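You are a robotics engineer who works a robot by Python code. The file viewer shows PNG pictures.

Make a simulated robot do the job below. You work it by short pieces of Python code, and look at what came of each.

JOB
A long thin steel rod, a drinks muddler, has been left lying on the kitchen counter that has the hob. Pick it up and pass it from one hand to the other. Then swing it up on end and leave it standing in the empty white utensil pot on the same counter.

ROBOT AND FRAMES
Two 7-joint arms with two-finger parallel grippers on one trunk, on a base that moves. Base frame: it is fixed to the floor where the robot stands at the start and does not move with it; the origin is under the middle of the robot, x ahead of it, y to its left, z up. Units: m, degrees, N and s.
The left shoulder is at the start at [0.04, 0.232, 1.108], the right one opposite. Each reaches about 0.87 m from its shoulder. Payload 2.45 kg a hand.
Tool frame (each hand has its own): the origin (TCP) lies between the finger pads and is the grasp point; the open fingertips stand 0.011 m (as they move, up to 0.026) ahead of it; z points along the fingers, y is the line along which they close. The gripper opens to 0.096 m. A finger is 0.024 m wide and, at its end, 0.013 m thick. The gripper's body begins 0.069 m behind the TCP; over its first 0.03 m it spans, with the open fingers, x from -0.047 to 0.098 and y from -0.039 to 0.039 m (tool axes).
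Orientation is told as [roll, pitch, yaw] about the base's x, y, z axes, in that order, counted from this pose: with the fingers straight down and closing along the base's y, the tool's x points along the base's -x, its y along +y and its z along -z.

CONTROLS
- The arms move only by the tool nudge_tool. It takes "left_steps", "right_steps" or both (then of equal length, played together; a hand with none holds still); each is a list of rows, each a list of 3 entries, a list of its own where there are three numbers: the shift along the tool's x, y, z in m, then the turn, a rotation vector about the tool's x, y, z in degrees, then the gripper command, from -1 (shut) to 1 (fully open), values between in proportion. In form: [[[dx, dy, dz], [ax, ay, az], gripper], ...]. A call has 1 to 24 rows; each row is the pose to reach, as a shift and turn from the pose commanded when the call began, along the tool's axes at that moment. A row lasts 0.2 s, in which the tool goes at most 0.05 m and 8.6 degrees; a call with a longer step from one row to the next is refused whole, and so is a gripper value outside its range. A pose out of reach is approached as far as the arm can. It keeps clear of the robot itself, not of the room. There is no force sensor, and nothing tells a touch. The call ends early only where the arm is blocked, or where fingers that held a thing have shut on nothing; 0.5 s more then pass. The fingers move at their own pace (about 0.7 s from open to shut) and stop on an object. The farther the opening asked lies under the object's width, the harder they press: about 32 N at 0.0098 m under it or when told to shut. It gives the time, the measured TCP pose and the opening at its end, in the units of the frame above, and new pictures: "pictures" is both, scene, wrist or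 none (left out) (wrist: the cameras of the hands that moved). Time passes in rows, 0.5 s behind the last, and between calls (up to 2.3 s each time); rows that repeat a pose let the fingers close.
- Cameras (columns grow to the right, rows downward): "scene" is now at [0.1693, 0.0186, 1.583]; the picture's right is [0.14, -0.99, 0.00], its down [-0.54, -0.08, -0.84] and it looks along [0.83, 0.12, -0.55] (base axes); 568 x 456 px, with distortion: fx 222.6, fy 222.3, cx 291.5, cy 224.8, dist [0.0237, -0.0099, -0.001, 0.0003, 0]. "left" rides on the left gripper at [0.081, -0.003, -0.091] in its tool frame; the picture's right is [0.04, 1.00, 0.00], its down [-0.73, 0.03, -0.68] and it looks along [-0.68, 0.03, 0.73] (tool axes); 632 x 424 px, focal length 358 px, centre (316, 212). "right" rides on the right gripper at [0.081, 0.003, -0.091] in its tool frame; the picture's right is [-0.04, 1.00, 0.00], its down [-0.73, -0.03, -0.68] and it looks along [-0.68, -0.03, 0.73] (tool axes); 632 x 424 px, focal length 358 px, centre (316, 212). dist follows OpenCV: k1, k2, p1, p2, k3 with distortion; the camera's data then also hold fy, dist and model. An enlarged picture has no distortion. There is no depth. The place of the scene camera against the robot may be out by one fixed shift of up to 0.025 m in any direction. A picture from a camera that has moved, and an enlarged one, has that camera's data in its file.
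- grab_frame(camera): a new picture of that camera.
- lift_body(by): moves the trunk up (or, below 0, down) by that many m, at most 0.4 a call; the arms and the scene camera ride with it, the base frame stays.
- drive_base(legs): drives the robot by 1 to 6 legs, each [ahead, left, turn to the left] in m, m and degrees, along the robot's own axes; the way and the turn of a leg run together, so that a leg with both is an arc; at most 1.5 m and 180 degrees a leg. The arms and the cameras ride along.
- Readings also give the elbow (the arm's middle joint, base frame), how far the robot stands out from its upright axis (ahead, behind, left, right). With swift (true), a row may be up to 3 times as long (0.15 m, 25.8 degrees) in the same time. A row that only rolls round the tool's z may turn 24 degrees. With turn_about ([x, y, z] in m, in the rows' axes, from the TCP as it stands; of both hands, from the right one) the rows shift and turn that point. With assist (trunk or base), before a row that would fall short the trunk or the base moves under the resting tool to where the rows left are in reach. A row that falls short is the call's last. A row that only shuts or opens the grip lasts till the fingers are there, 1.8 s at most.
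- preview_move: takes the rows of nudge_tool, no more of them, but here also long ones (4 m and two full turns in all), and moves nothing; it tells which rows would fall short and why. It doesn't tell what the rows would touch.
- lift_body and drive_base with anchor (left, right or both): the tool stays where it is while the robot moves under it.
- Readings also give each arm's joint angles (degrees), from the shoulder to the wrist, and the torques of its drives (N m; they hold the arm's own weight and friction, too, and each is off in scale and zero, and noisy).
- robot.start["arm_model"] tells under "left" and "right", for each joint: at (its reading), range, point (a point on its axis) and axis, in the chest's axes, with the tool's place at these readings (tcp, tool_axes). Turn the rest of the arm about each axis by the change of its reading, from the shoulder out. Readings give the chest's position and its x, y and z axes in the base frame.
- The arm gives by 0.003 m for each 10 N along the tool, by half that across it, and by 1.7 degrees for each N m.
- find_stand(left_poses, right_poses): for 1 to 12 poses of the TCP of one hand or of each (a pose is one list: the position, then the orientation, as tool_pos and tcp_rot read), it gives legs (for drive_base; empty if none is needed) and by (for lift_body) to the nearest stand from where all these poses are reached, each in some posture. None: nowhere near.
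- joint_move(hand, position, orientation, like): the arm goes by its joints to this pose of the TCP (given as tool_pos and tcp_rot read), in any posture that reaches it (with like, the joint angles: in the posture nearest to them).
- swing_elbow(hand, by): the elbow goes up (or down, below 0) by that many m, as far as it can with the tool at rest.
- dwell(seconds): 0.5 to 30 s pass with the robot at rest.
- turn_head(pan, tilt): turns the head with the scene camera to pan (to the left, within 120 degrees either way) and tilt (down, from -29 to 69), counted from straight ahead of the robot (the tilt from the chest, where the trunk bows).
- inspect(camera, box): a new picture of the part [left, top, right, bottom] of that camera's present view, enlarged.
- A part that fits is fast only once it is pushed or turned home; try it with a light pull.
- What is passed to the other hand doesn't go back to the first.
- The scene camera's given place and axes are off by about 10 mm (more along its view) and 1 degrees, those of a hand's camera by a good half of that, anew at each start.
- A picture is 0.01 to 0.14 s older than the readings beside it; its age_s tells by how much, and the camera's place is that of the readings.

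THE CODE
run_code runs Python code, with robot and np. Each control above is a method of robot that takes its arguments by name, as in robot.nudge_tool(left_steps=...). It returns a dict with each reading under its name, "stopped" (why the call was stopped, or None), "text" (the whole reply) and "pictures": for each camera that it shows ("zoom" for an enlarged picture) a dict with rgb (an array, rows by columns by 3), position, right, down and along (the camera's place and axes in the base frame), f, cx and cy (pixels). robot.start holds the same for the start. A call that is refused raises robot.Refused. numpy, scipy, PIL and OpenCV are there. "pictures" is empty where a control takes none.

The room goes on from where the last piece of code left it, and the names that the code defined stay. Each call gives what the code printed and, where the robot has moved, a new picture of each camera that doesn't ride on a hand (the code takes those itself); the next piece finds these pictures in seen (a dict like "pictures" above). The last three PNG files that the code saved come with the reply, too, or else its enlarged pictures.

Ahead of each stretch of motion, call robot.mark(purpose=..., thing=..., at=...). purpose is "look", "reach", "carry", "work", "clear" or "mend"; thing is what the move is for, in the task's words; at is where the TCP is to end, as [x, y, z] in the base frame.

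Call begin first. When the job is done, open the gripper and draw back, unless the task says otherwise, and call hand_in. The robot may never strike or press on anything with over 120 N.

Request:
begin()

```text
The code runs in /workdir/runs/start0.
clock: 0.0
left_tool_pos: [0.4017, 0.2085, 1.2573]
left_tcp_rot: [-0.1, 0.1, 0.0]
left_gripper_width: 0.0959
left_joint angles: [143.5, 40.4, -93.8, 90.8, 129.1, -115.2, 58.1]
left_joint torques: [12.37, -3.35, 5.97, -3.12, 0.12, 0.06, 0.04]
left_elbow: [0.2324, 0.4308, 1.3151]
right_tool_pos: [0.2975, -0.0977, 1.271]
right_tcp_rot: [0.0, 0.1, 0.0]
right_gripper_width: 0.0961
right_joint angles: [137.8, 29.5, -72.2, 100.7, -41.9, 115.1, -91.4]
right_joint torques: [13.51, -0.09, 4.6, -3.59, 0.13, 0.01, -0.17]
right_elbow: [0.2663, -0.3762, 1.3239]
trunk travel left (down, up): [-0.276, 0.29]
robot x, y, heading: [0.0002, -0.0039, 0.2]
stands out: [0.454, 0.303, 0.504, 0.448]
chest position: [0.0244, 0.0004, 1.1079]
chest axes: [[0.9949, -0.0001, -0.1009], [0.0, 1.0, -0.0006], [0.1009, 0.0006, 0.9949]]
head pan, tilt: [8.2, 32.9]
at 0 s; pictures: scene
```

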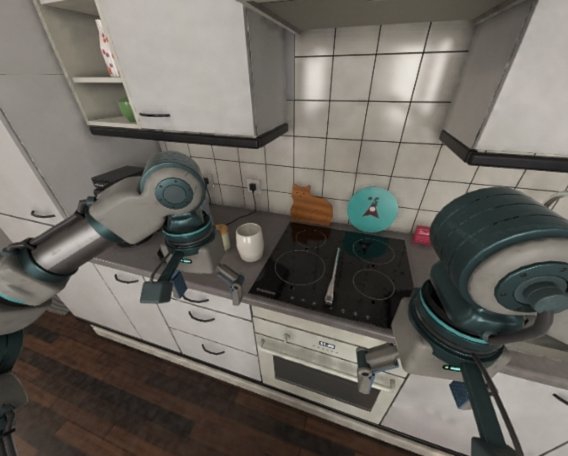

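```python
print(robot.start.keys())
for k,v in robot.start.items():
    if k!='pictures' and k!='text': print(k,v)
p=robot.start['pictures']['scene']
print({k:v for k,v in p.items() if k!='rgb'})
from PIL import Image
z1=robot.inspect(camera='scene',box=[200,190,430,350]); 
z2=robot.inspect(camera='scene',box=[290,235,380,315]);
z3=robot.inspect(camera='scene',box=[205,205,285,275]);
print(z1['text'])
print({k:v for k,v in z1['pictures']['zoom'].items() if k!='rgb'})
```

```text
dict_keys(['stopped', 'text', 'clock', 'left_tool_pos', 'left_tcp_rot', 'left_gripper_width', 'left_joint angles', 'left_joint torques', 'left_elbow', 'right_tool_pos', 'right_tcp_rot', 'right_gripper_width', 'right_joint angles', 'right_joint torques', 'right_elbow', 'trunk travel left (down, up)', 'robot x, y, heading', 'stands out', 'chest position', 'chest axes', 'head pan, tilt', 'pictures', 'arm_model'])
stopped None
clock 0.0
left_tool_pos [0.4017, 0.2085, 1.2573]
left_tcp_rot [-0.1, 0.1, 0.0]
left_gripper_width 0.0959
left_joint angles [143.5, 40.4, -93.8, 90.8, 129.1, -115.2, 58.1]
left_joint torques [12.37, -3.35, 5.97, -3.12, 0.12, 0.06, 0.04]
left_elbow [0.2324, 0.4308, 1.3151]
right_tool_pos [0.2975, -0.0977, 1.271]
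right_tcp_rot [0.0, 0.1, 0.0]
right_gripper_width 0.0961
right_joint angles [137.8, 29.5, -72.2, 100.7, -41.9, 115.1, -91.4]
right_joint torques [13.51, -0.09, 4.6, -3.59, 0.13, 0.01, -0.17]
right_elbow [0.2663, -0.3762, 1.3239]
trunk travel left (down, up) [-0.276, 0.29]
robot x, y, heading [0.0002, -0.0039, 0.2]
stands out [0.454, 0.303, 0.504, 0.448]
chest position [0.0244, 0.0004, 1.1079]
chest axes [[0.9949, -0.0001, -0.1009], [0.0, 1.0, -0.0006], [0.1009, 0.0006, 0.9949]]
head pan, tilt [8.2, 32.9]
arm_model {'left': {'at': [143.51, 40.45, -93.84, 90.76, 129.06, -115.21, 58.13], 'range': [[-66.0, 170.0], [-23.0, 147.0], [-147.0, 147.0], [2.0, 144.0], [-164.0, 164.0], [-115.0, 115.0], [-172.0, 172.0]], 'point': [[0.0158, 0.1607, 0.001], [0.0158, 0.2317, 0.0011], [0.0622, 0.2985, 0.0643], [0.1836, 0.4311, 0.2264], [0.2412, 0.3727, 0.2933], [0.3341, 0.2072, 0.3953], [0.3398, 0.2072, 0.3406]], 'axis': [[0.0001, -1.0, -0.0006], [-0.8061, -0.0004, 0.5917], [-0.4503, -0.6484, -0.6138], [0.7786, 0.0514, -0.6254], [-0.4311, 0.7681, -0.4735], [-0.8448, -0.528, -0.0874], [-0.1033, 0.0006, 0.9946]], 'slides': [False, False, False, False, False, False, False], 'tcp': [0.3554, 0.2071, 0.1898], 'tool_axes': [[-0.9946, 0.0, -0.1033], [0.0001, 1.0, -0.0006], [0.1033, -0.0006, -0.9946]]}, 'right': {'at': [137.79, 29.53, -72.17, 100.69, -41.94, 115.08, -91.36], 'range': [[-66.0, 170.0], [-23.0, 147.0], [-147.0, 147.0], [2.0, 144.0], [-164.0, 164.0], [-115.0, 115.0], [-172.0, 172.0]], 'point': [[0.0158, -0.1621, 0.0008], [0.0159, -0.2331, 0.0008], [0.0758, -0.2839, 0.0673], [0.2183, -0.3772, 0.2395], [0.2338, -0.2955, 0.305], [0.2288, -0.1005, 0.3964], [0.2345, -0.1005, 0.3417]], 'axis': [[0.0001, -1.0, -0.0006], [0.7432, 0.0005, -0.6691], [0.5822, -0.4933, 0.6463], [-0.8084, -0.2668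, 0.5246], [-0.0232, 0.9051, 0.4246], [-0.9944, 0.0228, -0.1029], [0.103, 0.0009, -0.9947]], 'slides': [False, False, False, False, False, False, False], 'tcp': [0.2501, -0.1004, 0.1909], 'tool_axes': [[-0.9947, -0.0009, -0.103], [-0.001, 1.0, 0.0008], [0.103, 0.0009, -0.9947]]}}
{'position': array([0.1693, 0.0186, 1.583 ]), 'right': array([ 1.430e-01, -9.897e-01,  1.000e-04]), 'down': array([-0.5404, -0.0782, -0.8377]), 'along': array([ 0.8291,  0.1197, -0.5461]), 'f': 222.6, 'cx': 291.5, 'cy': 224.8, 'fy': 222.3, 'dist': array([ 0.0237, -0.0099, -0.001 ,  0.0003,  0.    ]), 'model': 'radial', 'age_s': 0.049}
2.49 times; it has an f, cx and cy of its own
{'position': array([0.1693, 0.0186, 1.583 ]), 'right': array([ 1.430e-01, -9.897e-01,  1.000e-04]), 'down': array([-0.5404, -0.0782, -0.8377]), 'along': array([ 0.8291,  0.1197, -0.5461]), 'f': 553.2, 'cx': 226.5, 'cy': 114.6, 'age_s': 0.049}
at 0 s; pictures: 002_zoom.png, 003_zoom.png, 004_zoom.png
```

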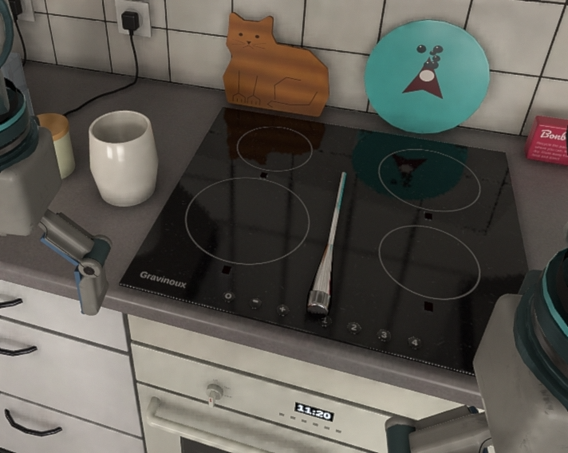

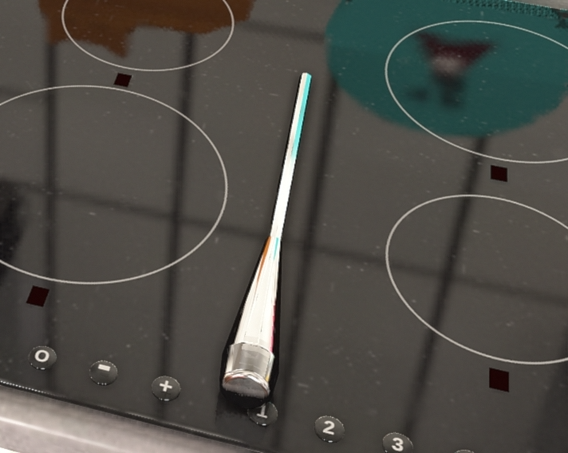

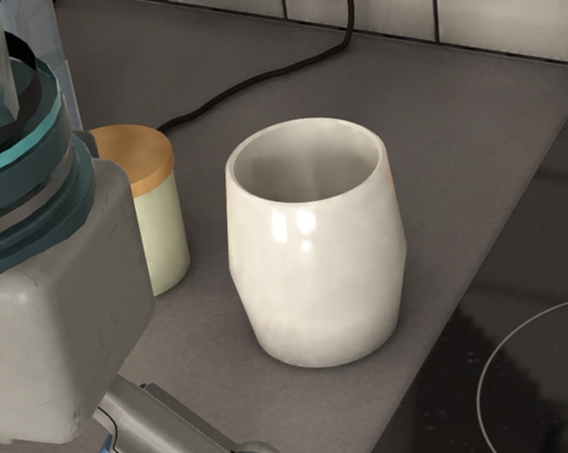

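```python
import cv2
from scipy.spatial.transform import Rotation as Rot
def save(p,name,scale=1):
    im=Image.fromarray(p['rgb'].astype(np.uint8))
    if scale!=1: im=im.resize((int(im.width*scale),int(im.height*scale)),Image.LANCZOS)
    im.save(name)
def pic(r):
    return list(r['pictures'].values())[0]
L0=pic(robot.grab_frame(camera='left'));R0=pic(robot.grab_frame(camera='right'));S0=pic(robot.grab_frame(camera='scene'))
save(L0,'l.png',2);save(R0,'r.png',2);save(S0,'s.png',2)
for p in (L0,R0): print({k:v for k,v in p.items() if k!='rgb'})
Z1,Z2,Z3=pic(z1),pic(z2),pic(z3)
```

```text
{'position': array([0.3207, 0.2056, 1.3494]), 'right': array([-4.080e-02,  9.992e-01, -8.000e-04]), 'down': array([0.7335, 0.0305, 0.679 ]), 'along': array([ 0.6784,  0.0271, -0.7342]), 'f': 358.3, 'cx': 316.0, 'cy': 212.0, 'age_s': 0.041}
{'position': array([ 0.217 , -0.0937,  1.3608]), 'right': array([3.930e-02, 9.992e-01, 2.000e-04]), 'down': array([ 0.7349, -0.0291,  0.6776]), 'along': array([ 0.6771, -0.0265, -0.7354]), 'f': 358.3, 'cx': 316.0, 'cy': 212.0, 'age_s': 0.043}
at 0 s; pictures: l.png, r.png, s.png
```

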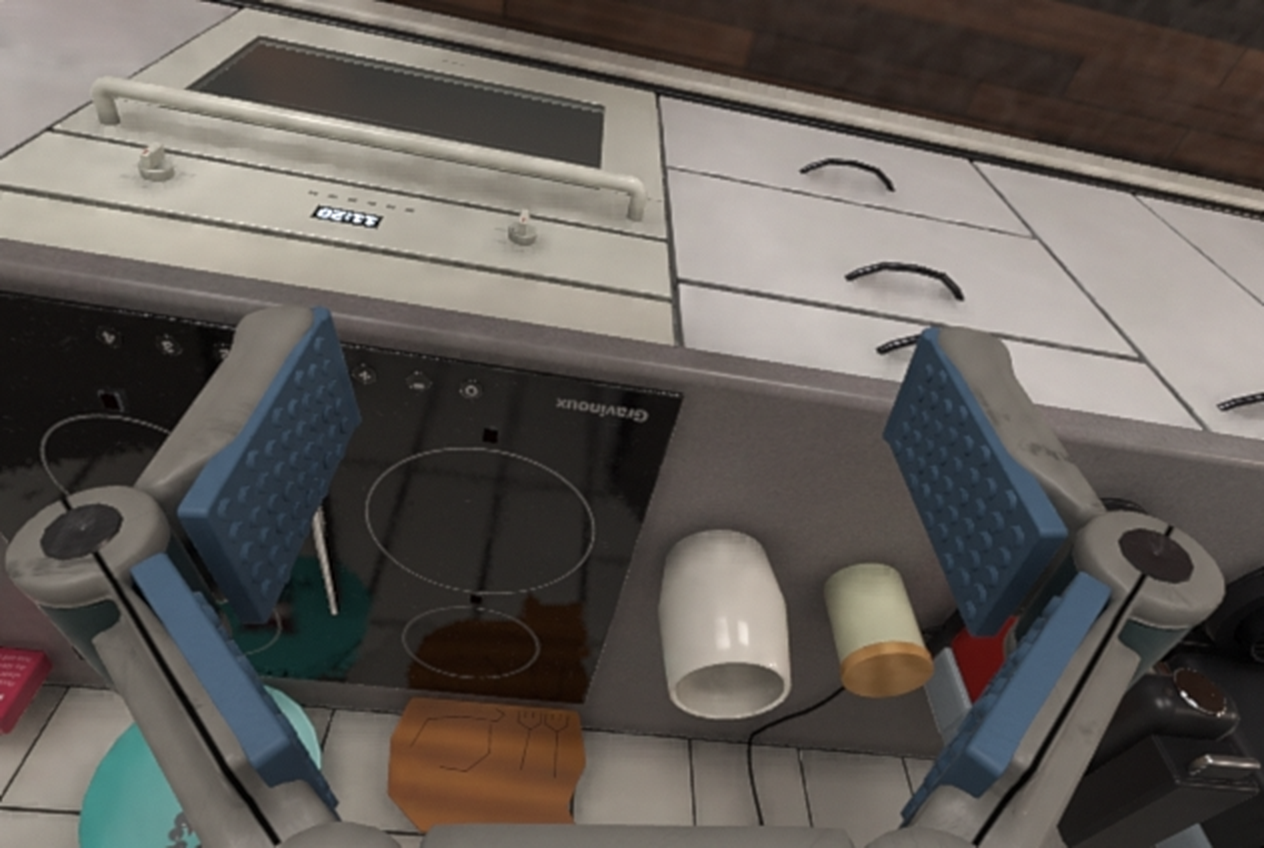

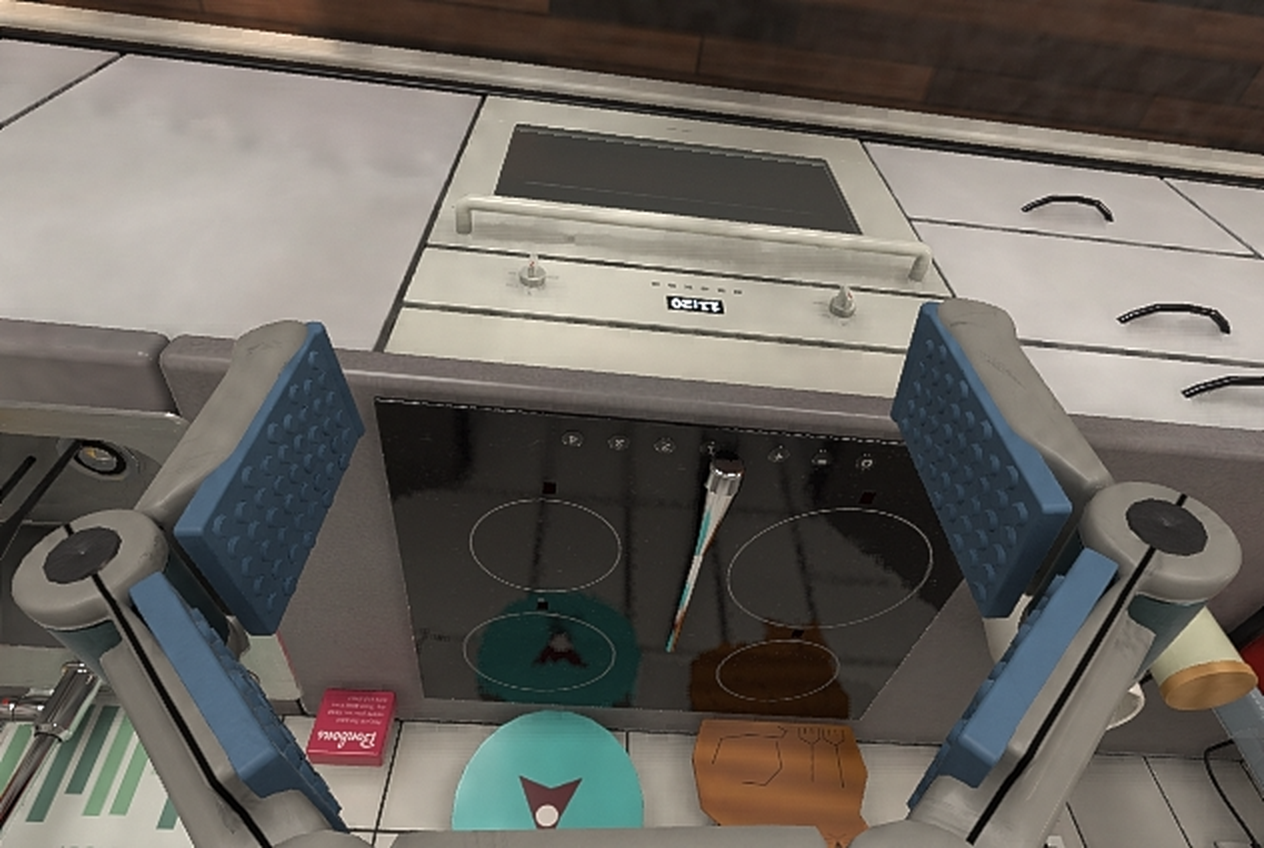

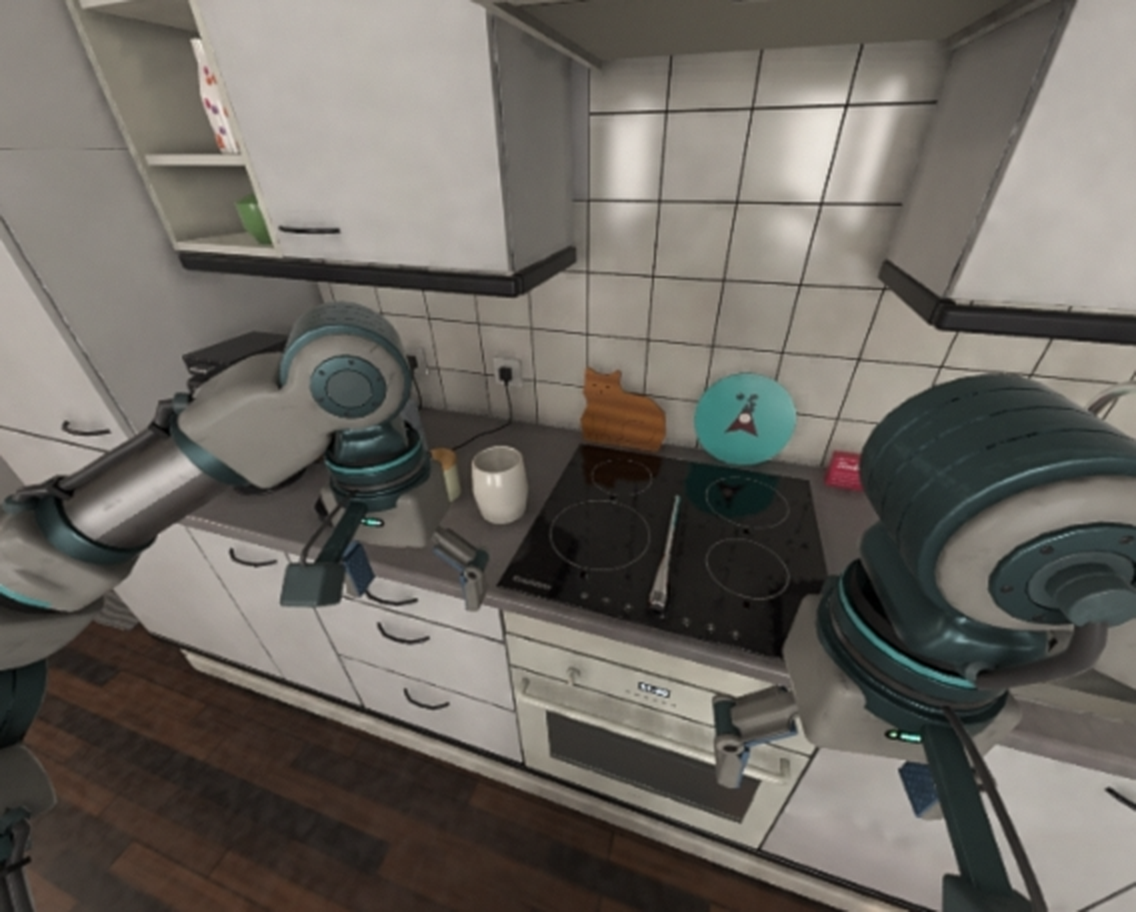

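```python
def ray(p,u,v):
    f=p['f'];fy=p.get('fy',f)
    if 'dist' in p:
        K=np.array([[f,0,p['cx']],[0,fy,p['cy']],[0,0,1]])
        x,y=cv2.undistortPoints(np.array([[[u,v]]],float),K,np.array(p['dist']))[0,0]
    else: x,y=(u-p['cx'])/f,(v-p['cy'])/fy
    d=np.array(p['along'])+x*np.array(p['right'])+y*np.array(p['down'])
    return np.array(p['position'],float),d/np.linalg.norm(d)
def tri(*rays):
    A=np.zeros((3,3));b=np.zeros(3)
    for o,d in rays:
        M=np.eye(3)-np.outer(d,d);A+=M;b+=M@o
    X=np.linalg.solve(A,b)
    return X,[round(float(np.linalg.norm(np.cross(X-o,d))),4) for o,d in rays]
def onz(r,z):
    o,d=r;return o+d*(z-o[2])/d[2]
def proj(p,X):
    X=np.array(X,float)-p['position']
    x,y,z=X@p['right'],X@p['down'],X@p['along']
    x/=z;y/=z
    if 'dist' in p:
        k1,k2,p1,p2,k3=p['dist'];r2=x*x+y*y;c=1+k1*r2+k2*r2**2+k3*r2**3
        x,y=x*c+2*p1*x*y+p2*(r2+2*x*x),y*c+p1*(r2+2*y*y)+2*p2*x*y
    return np.array([p['cx']+p['f']*x,p['cy']+p.get('fy',p['f'])*y])
np.set_printoptions(precision=4,suppress=True)
F={'fl':((490,435),(868,497),(227,270)),'bl':((476,599),(797,633),(263,175)),'fr':((110,400),(549,487),(429,307)),'tip':((335,613),(669,651),(344,173)),'o':((470,390),(866,463),(229,296)),'4':((108,337),(572,439),(415,342))}
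for k,(l,r,s) in F.items():
    rl=ray(L0,l[0]/2,l[1]/2);rr=ray(R0,r[0]/2,r[1]/2);rs=ray(Z1,*s)
    print(k,tri(rl,rr),tri(rl,rr,rs))
ZL1=pic(robot.inspect(camera='left',box=[300,250,450,370]))
ZR1=pic(robot.inspect(camera='right',box=[270,210,440,340]))
print(ZL1['rgb'].shape)
```

```text
fl (array([0.7304, 0.1056, 0.9188]), [0.004, 0.004]) (array([0.7382, 0.1042, 0.9161]), [0.0006, 0.0082, 0.0078])
bl (array([0.9707, 0.0684, 0.9169]), [0.0053, 0.0053]) (array([0.9804, 0.0678, 0.9135]), [0.0032, 0.008, 0.0049])
fr (array([ 0.7036, -0.1894,  0.92  ]), [0.004, 0.004]) (array([ 0.711 , -0.1928,  0.9176]), [0.0019, 0.0078, 0.0073])
tip (array([ 0.9911, -0.0808,  0.9248]), [0.0053, 0.0053]) (array([ 0.9991, -0.0827,  0.9222]), [0.0036, 0.0074, 0.0039])
o (array([0.6821, 0.0947, 0.9202]), [0.0033, 0.0033]) (array([0.6888, 0.0935, 0.9183]), [0.0009, 0.0073, 0.0076])
4 (array([ 0.6408, -0.1621,  0.9221]), [0.0034, 0.0034]) (array([ 0.6473, -0.1646,  0.9206]), [0.0019, 0.0074, 0.008])
(424, 632, 3)
at 0 s; pictures: 008_zoom.png, 009_zoom.png
```

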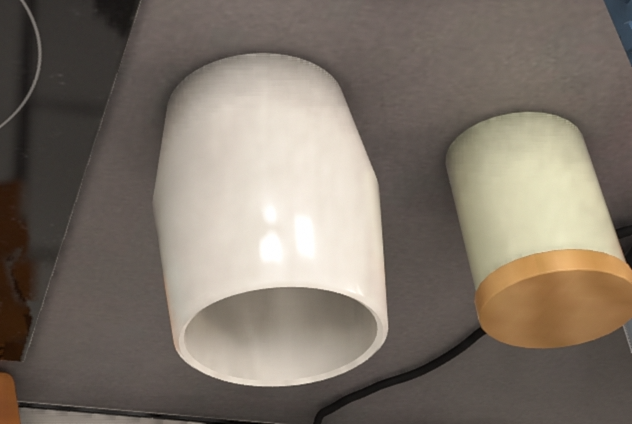

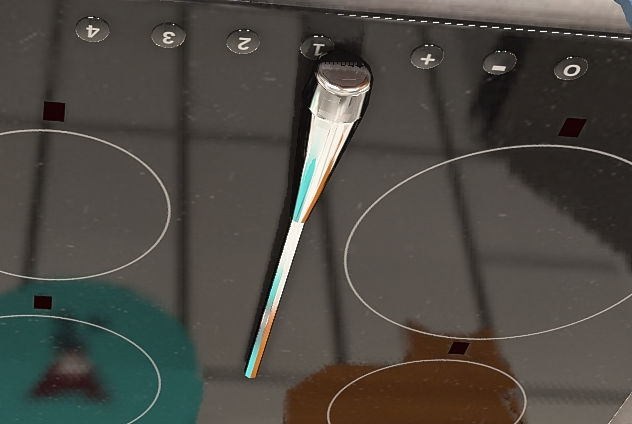

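```python
zc=0.918
# rod
print('tip',tri(ray(ZR1,250.5,377),ray(Z2,305.5,74)),onz(ray(ZR1,250.5,377),zc+.006),onz(ray(Z2,305.5,74),zc+.006))
print('neck',tri(ray(ZR1,297.5,222),ray(Z2,275,238)),onz(ray(ZR1,297.5,222),zc+.012),onz(ray(Z2,275,238),zc+.012))
print('head',tri(ray(ZR1,343,74),ray(Z2,246,385)),onz(ray(ZR1,343,74),zc+.017),onz(ray(Z2,246,385),zc+.017))
print('head2',tri(ray(ZR1,336,108),ray(Z2,251,357)),onz(ray(ZR1,336,108),zc+.017))
def wid(p,a,b,X):
    d=(X-p['position'])@p['along'];return np.hypot(a[0]-b[0],a[1]-b[1])/p['f']*d
print(wid(ZR1,(316,72),(370,78),np.array([.67,-.03,.93])),wid(ZR1,(245,376),(256,378),np.array([.99,-.08,.92])),wid(ZR1,(291,221),(304,223),np.array([.8,-.05,.92])))
# pot rim
print('rim c',tri(ray(ZL1,281,334),ray(Z3,306,160)))
X=tri(ray(ZL1,281,334),ray(Z3,306,160))[0]
print('rim w',wid(ZL1,(175,338),(388,328),X),wid(ZL1,(183,338),(379,328),X))
for z in (1.04,1.06,1.08):
  print(z,[onz(ray(ZL1,*q),z) for q in [(175,338),(388,328),(278,283),(285,386)]])
  print(z,[onz(ray(Z3,*q),z) for q in [(226,172),(386,150),(312,117),(298,203)]])
print('bottom',[onz(ray(ZL1,*q),zc-.004) for q in [(258,53),(170,93),(336,82)]],[onz(ray(Z3,*q),zc-.004) for q in [(322,366),(262,346),(396,325)]])
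# cupboard
for q in [(517,294),(576,258),(182,268),(938,325),(881,275)]:
    r=ray(S0,q[0]/2,q[1]/2);print(q,[onz(r,z) for z in (1.36,1.4,1.44)])
for q in [(427,408),(582,435),(826,470)]:
    print('wall',onz(ray(S0,q[0]/2,q[1]/2),zc))
for q in [(185,512),(497,592),(785,666)]:
    print('edge',onz(ray(S0,q[0]/2,q[1]/2),zc))
```

```text
tip (array([ 1.0276, -0.0825,  0.9016]), [0.0049, 0.0049]) [ 0.9824 -0.0794  0.924 ] [ 1.004  -0.0834  0.924 ]
neck (array([ 0.8206, -0.0529,  0.9142]), [0.0057, 0.0057]) [ 0.7931 -0.0506  0.93  ] [ 0.8105 -0.0556  0.93  ]
head (array([ 0.686 , -0.0321,  0.9186]), [0.0077, 0.0077]) [ 0.6602 -0.0303  0.935 ] [ 0.6807 -0.036   0.935 ]
head2 (array([ 0.7033, -0.0352,  0.9261]), [0.0063, 0.0063]) [ 0.6865 -0.0328  0.935 ]
0.028911920069912743 0.008105407449206707 0.008078556022387206
rim c (array([0.94  , 0.3203, 1.0321]), [0.0004, 0.0004])
rim w 0.11052467887362796 0.10172370021807403
1.04 [array([0.9318, 0.2646, 1.04  ]), array([0.9168, 0.3707, 1.04  ]), array([0.8751, 0.3097, 1.04  ]), array([0.9827, 0.3277, 1.04  ])]
1.04 [array([0.9074, 0.3636, 1.04  ]), array([0.9478, 0.2658, 1.04  ]), array([0.9806, 0.3276, 1.04  ]), array([0.8808, 0.3059, 1.04  ])]
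1.06 [array([0.8923, 0.2608, 1.06  ]), array([0.8783, 0.3601, 1.06  ]), array([0.8392, 0.3029, 1.06  ]), array([0.9399, 0.3199, 1.06  ])]
1.06 [array([0.8803, 0.3509, 1.06  ]), array([0.9191, 0.2567, 1.06  ]), array([0.9507, 0.3162, 1.06  ]), array([0.8546, 0.2953, 1.06  ])]
1.08 [array([0.8528, 0.257 , 1.08  ]), array([0.8398, 0.3494, 1.08  ]), array([0.8034, 0.2962, 1.08  ]), array([0.8971, 0.312 , 1.08  ])]
1.08 [array([0.8531, 0.3382, 1.08  ]), array([0.8905, 0.2476, 1.08  ]), array([0.9208, 0.3048, 1.08  ]), array([0.8283, 0.2848, 1.08  ])]
bottom [array([0.8579, 0.3089, 0.914 ]), array([0.8953, 0.2638, 0.914 ]), array([0.8815, 0.3553, 0.914 ])] [array([0.867 , 0.2988, 0.914 ]), array([0.8806, 0.3457, 0.914 ]), array([0.9152, 0.2597, 0.914 ])]
(517, 294) [array([1.0434, 0.2758, 1.36  ]), array([0.8866, 0.2297, 1.4   ]), array([0.7298, 0.1835, 1.44  ])]
(576, 258) [array([1.4316, 0.2199, 1.36  ]), array([1.2052, 0.1838, 1.4   ]), array([0.9788, 0.1477, 1.44  ])]
(182, 268) [array([1.1478, 1.1157, 1.36  ]), array([0.9723, 0.919 , 1.4   ]), array([0.7968, 0.7222, 1.44  ])]
(938, 325) [array([ 0.9421, -0.4332,  1.36  ]), array([ 0.8035, -0.3522,  1.4   ]), array([ 0.6649, -0.2711,  1.44  ])]
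(881, 275) [array([ 1.3109, -0.4898,  1.36  ]), array([ 1.1061, -0.3986,  1.4   ]), array([ 0.9014, -0.3074,  1.44  ])]
wall [1.3477 0.6903 0.918 ]
wall [1.2548 0.1782 0.918 ]
wall [ 1.1726 -0.4599  0.918 ]
edge [0.7985 1.005  0.918 ]
edge [0.683  0.2518 0.918 ]
edge [ 0.6114 -0.2356  0.918 ]
at 0 s; pictures: none, as the robot has not moved
```

```python
AM=robot.start['arm_model']
R_DOWN=np.diag([-1.,1,-1])
def rpy2R(r): return Rot.from_euler('xyz',r,degrees=True).as_matrix()@R_DOWN
def R2rpy(R): return Rot.from_matrix(R@R_DOWN.T).as_euler('xyz',degrees=True)
def fk(hand,q,st):
    m=AM[hand];R=np.eye(3);t=np.zeros(3);pts=[];axs=[]
    for i in range(7):
        a=np.array(m['axis'][i]);a=a/np.linalg.norm(a);p=np.array(m['point'][i])
        pts.append(R@p+t);axs.append(R@a)
        Ri=Rot.from_rotvec(a*np.radians(q[i]-m['at'][i])).as_matrix()
        t=R@(p-Ri@p)+t;R=R@Ri
    C=np.array(st['chest axes']).T;c=np.array(st['chest position'])
    return C@(R@np.array(m['tcp'])+t)+c, C@R@np.array(m['tool_axes']).T, np.array(pts)@C.T+c, np.array(axs)@C.T
st=robot.start
for h in ('left','right'):
    P,R,pts,axs=fk(h,st[h+'_joint angles'],st);print(P,R2rpy(R),pts[3])
from scipy.optimize import least_squares
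def ik(hand,P,R,q0,st,w=0.0003):
    rg=np.array(AM[hand]['range']);q0=np.clip(np.array(q0,float),rg[:,0]+1e-3,rg[:,1]-1e-3)
    def f(q):
        p,r,_,_=fk(hand,q,st)
        return np.r_[(p-P)*10,Rot.from_matrix(r@R.T).as_rotvec()*3,(q-q0)*w]
    s=least_squares(f,q0,bounds=(rg[:,0],rg[:,1]))
    return s.x,np.linalg.norm(s.fun[:6])
def axes(x,z):
    z=np.array(z,float);z/=np.linalg.norm(z);x=np.array(x,float);x-=z*(x@z);x/=np.linalg.norm(x)
    return np.c_[x,np.cross(z,x),z]
Rl_h=axes([0,1,0],[1,0,0]);Rl_p=axes([0,0,1],[1,0,-0.02])
print(R2rpy(Rl_h),R2rpy(Rl_p))
lp=[[0.92,0.31,1.11,*R2rpy(Rl_p)],[0.92,0.31,1.25,*R2rpy(Rl_p)]]
rp=[[0.75,-0.043,0.935,0,0,-8.5]]
print(robot.find_stand(left_poses=[list(map(float,p)) for p in lp],right_poses=rp)['text'])
print(robot.find_stand(left_poses=[list(map(float,p)) for p in lp])['text'])
print(robot.find_stand(right_poses=rp)['text'])
Z4=pic(robot.inspect(camera='scene',box=[70,70,310,260]))
Z5=pic(robot.inspect(camera='scene',box=[220,100,310,170]))
ZR2=pic(robot.inspect(camera='right',box=[315,215,405,285]))
```

```text
[0.3969 0.207  1.2607] [-0.0515 -0.127  -0.1334] [0.23   0.4314 1.3145]
[ 0.2923 -0.0998  1.2725] [-0.0494 -0.082   0.1186] [ 0.2658 -0.3765  1.3245]
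[ 90.   0. -90.] [  0.      88.8542 180.    ]
legs: [[0.225, 0.0, 0.0]]
by: 0.0
legs: [[0.225, 0.0, 0.0]]
by: 0.0
legs: [[0.225, 0.0, 0.0]]
by: 0.0
at 0 s; pictures: scene, 013_zoom.png, 014_zoom.png, 015_zoom.png
```

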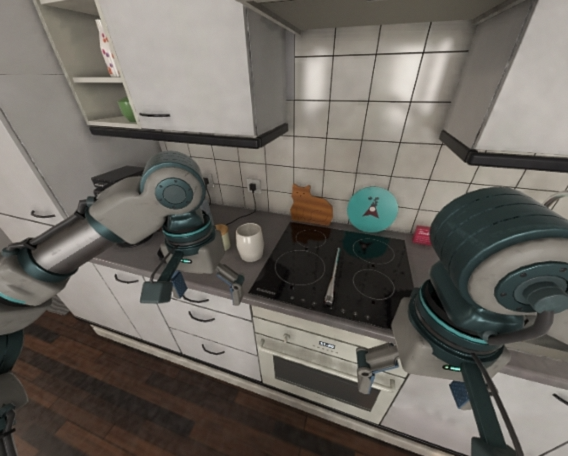

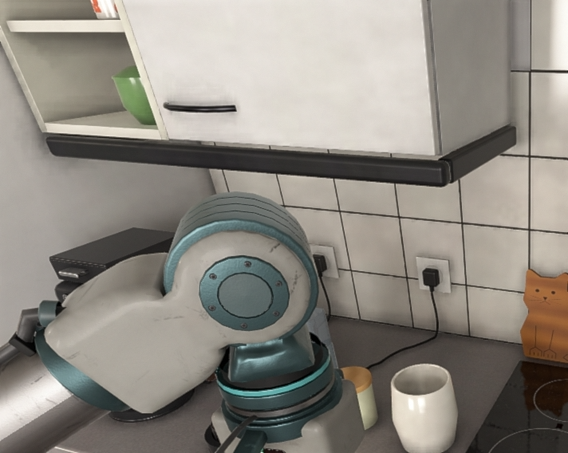

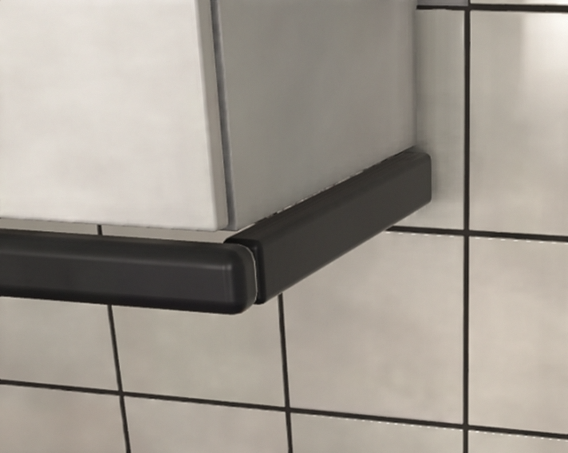

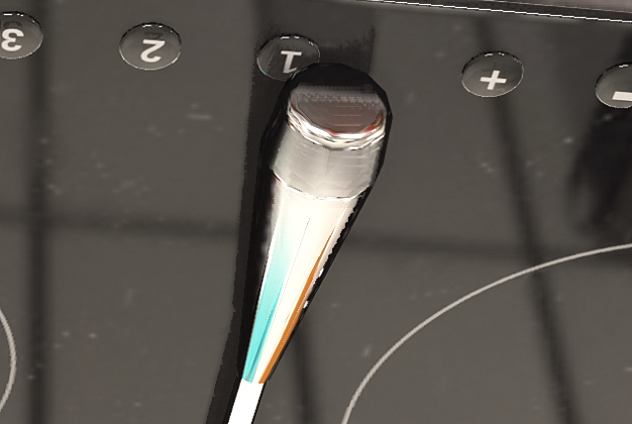

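```python
from scipy.spatial.transform import Slerp
def path_ik(hand,q,poses,st,n=8,verbose=True):
    P0,R0_,_,_=fk(hand,q,st)
    for P1,R1 in poses:
        sl=Slerp([0,1],Rot.from_matrix([R0_,R1]));worst=0
        for s in np.linspace(0,1,n+1)[1:]:
            q,e=ik(hand,P0+(np.array(P1)-P0)*s,sl(s).as_matrix(),q,st);worst=max(worst,e)
        if verbose: print(hand,np.round(P1,3),np.round(q),'err',round(worst,3),'elbow',fk(hand,q,st)[2][3])
        P0,R0_=np.array(P1),R1
    return q
def rows_from(P0,R0_,poses):
    return [[(R0_.T@(np.array(P)-P0)).tolist(),np.degrees(Rot.from_matrix(R0_.T@R).as_rotvec()).tolist(),float(g)] for P,R,g in poses]
# in robot frame (after drive)
rposes=[([0.53,-0.08,1.05],rpy2R([0,0,0])),([0.53,-0.08,0.935],rpy2R([0,0,0])),([0.53,-0.08,1.0],rpy2R([0,0,0])),([0.55,0.0,1.1],rpy2R([0,0,90])),([0.5,-0.2,1.2],rpy2R([0,0,90]))]
path_ik('right',st['right_joint angles'],rposes,st)
for zz in ([1,0,0],[1,0,-0.5],[1,0,-1]):
    lposes=[([0.45,0.1,1.1],axes([0,1,0],zz)),([0.55,0.1,1.1],axes([0,1,0],zz)),([0.6,0.28,1.25],axes([0,0,1],[1,0,0])),([0.67,0.3,1.25],axes([0,0,1],[1,0,0])),([0.67,0.3,1.1],axes([0,0,1],[1,0,0]))]
    path_ik('left',st['left_joint angles'],lposes,st)
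    print(robot.preview_move(left_steps=rows_from(np.array(st['left_tool_pos']),rpy2R(st['left_tcp_rot']),[(P,R,1) for P,R in lposes]))['text'])
print(robot.preview_move(right_steps=rows_from(np.array(st['right_tool_pos']),rpy2R(st['right_tcp_rot']),[(P,R,1) for P,R in rposes])))
```

```text
right [ 0.53 -0.08  1.05] [ 112.   23.  -89.   83.  -76.   99. -119.] err 0.0 elbow [ 0.3547 -0.3393  1.1995]
right [ 0.53  -0.08   0.935] [ 103.   25.  -94.   89.  -84.   89. -116.] err 0.0 elbow [ 0.3621 -0.3502  1.1441]
right [ 0.53 -0.08  1.  ] [ 108.   24.  -91.   87.  -79.   95. -117.] err 0.0 elbow [ 0.3584 -0.3461  1.1755]
right [0.55 0.   1.1 ] [ 100.   11.  -64.   91.  -88.  115. -172.] err 1.295 elbow [ 0.3802 -0.27    1.1498]
right [ 0.5 -0.2  1.2] [ 112.   36.  -64.  106.  -68.  115. -172.] err 1.587 elbow [ 0.3171 -0.4129  1.2054]
left [0.45 0.1  1.1 ] [ 137.   18. -129.  144.   23. -104.   45.] err 0.192 elbow [0.3028 0.3155 1.3141]
left [0.55 0.1  1.1 ] [ 136.   22. -135.  131.   15.  -88.   42.] err 0.095 elbow [0.3014 0.3406 1.304 ]
left [0.6  0.28 1.25] [ 162.   50. -147.  120.   20.  -47.  -70.] err 0.0 elbow [0.1562 0.4825 1.3135]
left [0.67 0.3  1.25] [ 153.   45. -145.  105.   17.  -38.  -68.] err 0.0 elbow [0.1969 0.4642 1.3079]
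left [0.67 0.3  1.1 ] [ 133.   50. -142.  110.   -7.  -51.  -55.] err 0.0 elbow [0.2396 0.4838 1.232 ]
left hand would fall short: row 1 (row 1: joint 4 at its end (1 is at the shoulder); short by 0.032 m and 20.0 degrees; another posture of the arm reaches the last pose; with assist the robot looks for a place from which the rows are in reach)
left [0.45 0.1  1.1 ] [ 133.   35. -106.  142.   53.  -89.   21.] err 0.0 elbow [0.2809 0.4045 1.2834]
left [0.55 0.1  1.1 ] [ 129.   34. -110.  125.   47.  -77.   10.] err 0.0 elbow [0.2962 0.4027 1.2623]
left [0.6  0.28 1.25] [ 160.   52. -143.  120.   21.  -48.  -74.] err 0.0 elbow [0.1609 0.4917 1.2989]
left [0.67 0.3  1.25] [ 151.   48. -141.  105.   18.  -39.  -72.] err 0.0 elbow [0.1997 0.4721 1.296 ]
left [0.67 0.3  1.1 ] [ 131.   52. -138.  110.   -7.  -50.  -58.] err 0.0 elbow [0.2385 0.4899 1.221 ]
every row is in reach
left [0.45 0.1  1.1 ] [130.  37. -97. 132.  75. -86.   5.] err 0.0 elbow [0.2824 0.4167 1.2683]
left [0.55 0.1  1.1 ] [ 125.   35. -100.  114.   70.  -78.   -7.] err 0.0 elbow [0.3038 0.402  1.2499]
left [0.6  0.28 1.25] [ 147.   59. -126.  120.   24.  -52.  -87.] err 0.0 elbow [0.1775 0.5138 1.2503]
left [0.67 0.3  1.25] [ 141.   54. -125.  105.   22.  -42.  -86.] err 0.0 elbow [0.2106 0.4934 1.2534]
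left [0.67 0.3  1.1 ] [ 121.   57. -124.  110.   -5.  -50.  -69.] err 0.0 elbow [0.2352 0.5059 1.1828]
every row is in reach
{'stopped': None, 'text': 'right hand would fall short: row 4, 5 (row 4: joint 7 at its end (1 is at the shoulder); short by 0.05 m and 35.0 degrees; another posture of the arm reaches the last pose; with assist the robot looks for a place from which the rows are in reach)', 'right hand would fall short': 'row 4, 5 (row 4: joint 7 at its end (1 is at the shoulder); short by 0.05 m and 35.0 degrees; another posture of the arm reaches the last pose; with assist the robot looks for a place from which the rows are in reach)', 'pictures': {}}
at 0 s; pictures: scene
```

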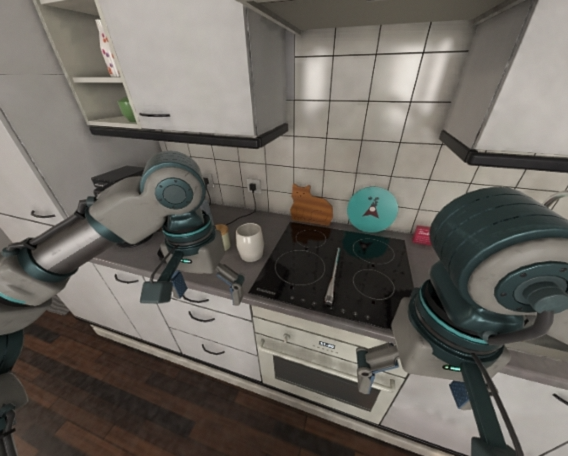

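```python
for yaw,H in ((42,[0.50,-0.03,1.12]),(38,[0.50,-0.05,1.12]),(45,[0.50,0.0,1.10])):
    d=np.array([np.cos(np.radians(yaw)),np.sin(np.radians(yaw)),0]);zl=np.array([d[1],-d[0],0]);H=np.array(H)
    rposes=[([0.52,-0.085,1.05],rpy2R([0,0,-8.5])),([0.52,-0.085,0.945],rpy2R([0,0,-8.5])),([0.52,-0.085,1.0],rpy2R([0,0,-8.5])),(H,rpy2R([0,0,yaw])),(H+[0,0,.06],rpy2R([0,0,yaw])),([0.42,-0.22,1.2],rpy2R([0,0,10]))]
    path_ik('right',st['right_joint angles'],rposes,st)
    print(robot.preview_move(right_steps=rows_from(np.array(st['right_tool_pos']),rpy2R(st['right_tcp_rot']),[(P,R,1) for P,R in rposes]))['text'])
    G=H+0.1*d-[0,0,0.015]
    lposes=[(G-0.08*zl,axes(d,zl)),(G,axes(d,zl)),([0.6,0.25,1.25],axes([0,0,1],[1,-.2,0])),([0.70,0.27,1.25],axes([0,0,1],[1,-.15,0])),([0.70,0.27,1.1],axes([0,0,1],[1,-.15,0]))]
    path_ik('left',st['left_joint angles'],lposes,st)
    print(robot.preview_move(left_steps=rows_from(np.array(st['left_tool_pos']),rpy2R(st['left_tcp_rot']),[(P,R,1) for P,R in lposes]))['text'])
```

```text
right [ 0.52  -0.085  1.05 ] [ 113.   25.  -90.   86.  -75.   98. -109.] err 0.0 elbow [ 0.3501 -0.3487  1.2034]
right [ 0.52  -0.085  0.945] [ 104.   26.  -95.   92.  -82.   89. -107.] err 0.0 elbow [ 0.3577 -0.3586  1.1534]
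right [ 0.52  -0.085  1.   ] [ 109.   26.  -92.   90.  -78.   94. -108.] err 0.0 elbow [ 0.3541 -0.3552  1.1797]
right [ 0.5  -0.03  1.12] [ 116.   16.  -83.   79.  -72.  106. -155.] err 0.0 elbow [ 0.3556 -0.2968  1.2305]
right [ 0.5  -0.03  1.18] [ 121.   13.  -81.   70.  -70.  112. -158.] err 0.0 elbow [ 0.3456 -0.2779  1.2604]
right [ 0.42 -0.22  1.2 ] [ 130.   44.  -84.   97.  -60.  115. -129.] err 0.0 elbow [ 0.2591 -0.4514  1.2589]
every row is in reach
left [0.521 0.096 1.105] [ 98.  63. -94. 128.  -5. -17.   5.] err 0.0 elbow [0.2221 0.5246 1.1138]
left [0.574 0.037 1.105] [ 98.  49. -93. 117.  -5. -20.   6.] err 0.0 elbow [0.2876 0.4718 1.1154]
left [0.6  0.25 1.25] [ 162.   51. -147.  119.   13.  -35.  -66.] err 0.0 elbow [0.1548 0.4885 1.3067]
left [0.7  0.27 1.25] [ 148.   43. -142.   97.   10.  -28.  -62.] err 0.0 elbow [0.2205 0.4521 1.3016]
left [0.7  0.27 1.1 ] [ 127.   49. -135.  103.  -14.  -40.  -53.] err 0.0 elbow [0.2571 0.477  1.2153]
every row is in reach
right [ 0.52  -0.085  1.05 ] [ 113.   25.  -90.   86.  -75.   98. -109.] err 0.0 elbow [ 0.3501 -0.3487  1.2034]
right [ 0.52  -0.085  0.945] [ 104.   26.  -95.   92.  -82.   89. -107.] err 0.0 elbow [ 0.3577 -0.3586  1.1534]
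right [ 0.52  -0.085  1.   ] [ 109.   26.  -92.   90.  -78.   94. -108.] err 0.0 elbow [ 0.3541 -0.3552  1.1797]
right [ 0.5  -0.05  1.12] [ 116.   19.  -83.   81.  -72.  106. -152.] err 0.0 elbow [ 0.3518 -0.3144  1.2297]
right [ 0.5  -0.05  1.18] [ 121.   16.  -81.   73.  -70.  112. -155.] err 0.0 elbow [ 0.3429 -0.2958  1.2595]
right [ 0.42 -0.22  1.2 ] [ 130.   44.  -84.   97.  -60.  115. -129.] err 0.0 elbow [ 0.2591 -0.4514  1.2589]
every row is in reach
left [0.53  0.075 1.105] [ 96.  59. -91. 124.  -2. -13.   2.] err 0.0 elbow [0.2412 0.5119 1.1079]
left [0.579 0.012 1.105] [ 96.  46. -91. 113.  -2. -16.   2.] err 0.0 elbow [0.3025 0.4555 1.1084]
left [0.6  0.25 1.25] [ 162.   51. -147.  119.   13.  -35.  -66.] err 0.0 elbow [0.1548 0.4885 1.3067]
left [0.7  0.27 1.25] [ 148.   43. -142.   97.   10.  -28.  -62.] err 0.0 elbow [0.2205 0.4521 1.3016]
left [0.7  0.27 1.1 ] [ 127.   49. -135.  103.  -14.  -40.  -53.] err 0.0 elbow [0.2571 0.477  1.2153]
every row is in reach
right [ 0.52  -0.085  1.05 ] [ 113.   25.  -90.   86.  -75.   98. -109.] err 0.0 elbow [ 0.3501 -0.3487  1.2034]
right [ 0.52  -0.085  0.945] [ 104.   26.  -95.   92.  -82.   89. -107.] err 0.0 elbow [ 0.3577 -0.3586  1.1534]
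right [ 0.52  -0.085  1.   ] [ 109.   26.  -92.   90.  -78.   94. -108.] err 0.0 elbow [ 0.3541 -0.3552  1.1797]
right [0.5 0.  1.1] [ 115.   12.  -83.   78.  -74.  104. -156.] err 0.0 elbow [ 0.3624 -0.2742  1.2223]
right [0.5  0.   1.16] [ 120.    9.  -81.   70.  -71.  109. -159.] err 0.0 elbow [ 0.3519 -0.2573  1.2522]
right [ 0.42 -0.22  1.2 ] [ 130.   44.  -84.   97.  -60.  115. -129.] err 0.0 elbow [ 0.2591 -0.4514  1.2589]
every row is in reach
left [0.514 0.127 1.085] [ 95.  68. -94. 131. -13. -18.  11.] err 0.0 elbow [0.1951 0.5398 1.1046]
left [0.571 0.071 1.085] [ 96.  54. -95. 120. -12. -21.  11.] err 0.0 elbow [0.2663 0.4921 1.1067]
left [0.6  0.25 1.25] [ 162.   51. -147.  119.   13.  -35.  -66.] err 0.0 elbow [0.1548 0.4885 1.3067]
left [0.7  0.27 1.25] [ 148.   43. -142.   97.   10.  -28.  -62.] err 0.0 elbow [0.2205 0.4521 1.3016]
left [0.7  0.27 1.1 ] [ 127.   49. -135.  103.  -14.  -40.  -53.] err 0.0 elbow [0.2571 0.477  1.2153]
every row is in reach
at 0 s; pictures: scene
```

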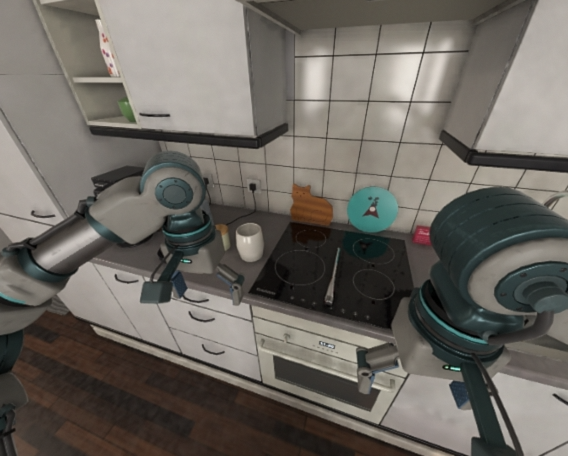

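```python
ZR0h=pic(robot.inspect(camera='right',box=[240,200,460,348]))
ZL0h=pic(robot.inspect(camera='left',box=[150,175,350,345]))
robot.mark(purpose='reach',thing='muddler',at=[0.745,-0.043,0.947])
r=robot.drive_base(legs=[[0.22,0.04,0]])
print(r['text']);st=r
L1=pic(robot.grab_frame(camera='left'));R1=pic(robot.grab_frame(camera='right'));S1=pic(robot.grab_frame(camera='scene'))
save(L1,'l.png',2);save(R1,'r.png',2);save(S1,'s.png',2)
```

```text
clock: 2.3
left_tool_pos: [0.6231, 0.2486, 1.2574]
left_tcp_rot: [-0.1, 0.1, 0.0]
left_gripper_width: 0.0959
left_joint angles: [143.5, 40.5, -93.8, 90.8, 129.1, -115.2, 58.2]
left_joint torques: [12.47, -3.0, 5.78, -2.72, 0.05, 0.16, 0.0]
left_elbow: [0.4545, 0.4724, 1.3151]
right_tool_pos: [0.5188, -0.0584, 1.272]
right_tcp_rot: [-0.1, 0.1, 0.0]
right_gripper_width: 0.0961
right_joint angles: [137.8, 29.5, -72.2, 100.7, -41.9, 115.1, -91.3]
right_joint torques: [14.25, -0.86, 4.85, -2.88, 0.01, -0.07, -0.14]
right_elbow: [0.4908, -0.3383, 1.327]
trunk travel left (down, up): [-0.276, 0.29]
robot x, y, heading: [0.2226, 0.0373, 0.1]
stands out: [0.453, 0.314, 0.504, 0.448]
chest position: [0.2455, 0.0404, 1.1086]
chest axes: [[0.9949, 0.0001, -0.1005], [-0.0001, 1.0, -0.0006], [0.1005, 0.0006, 0.9949]]
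head pan, tilt: [8.2, 32.9]
at 2 s; pictures: scene, l.png, r.png, s.png
```

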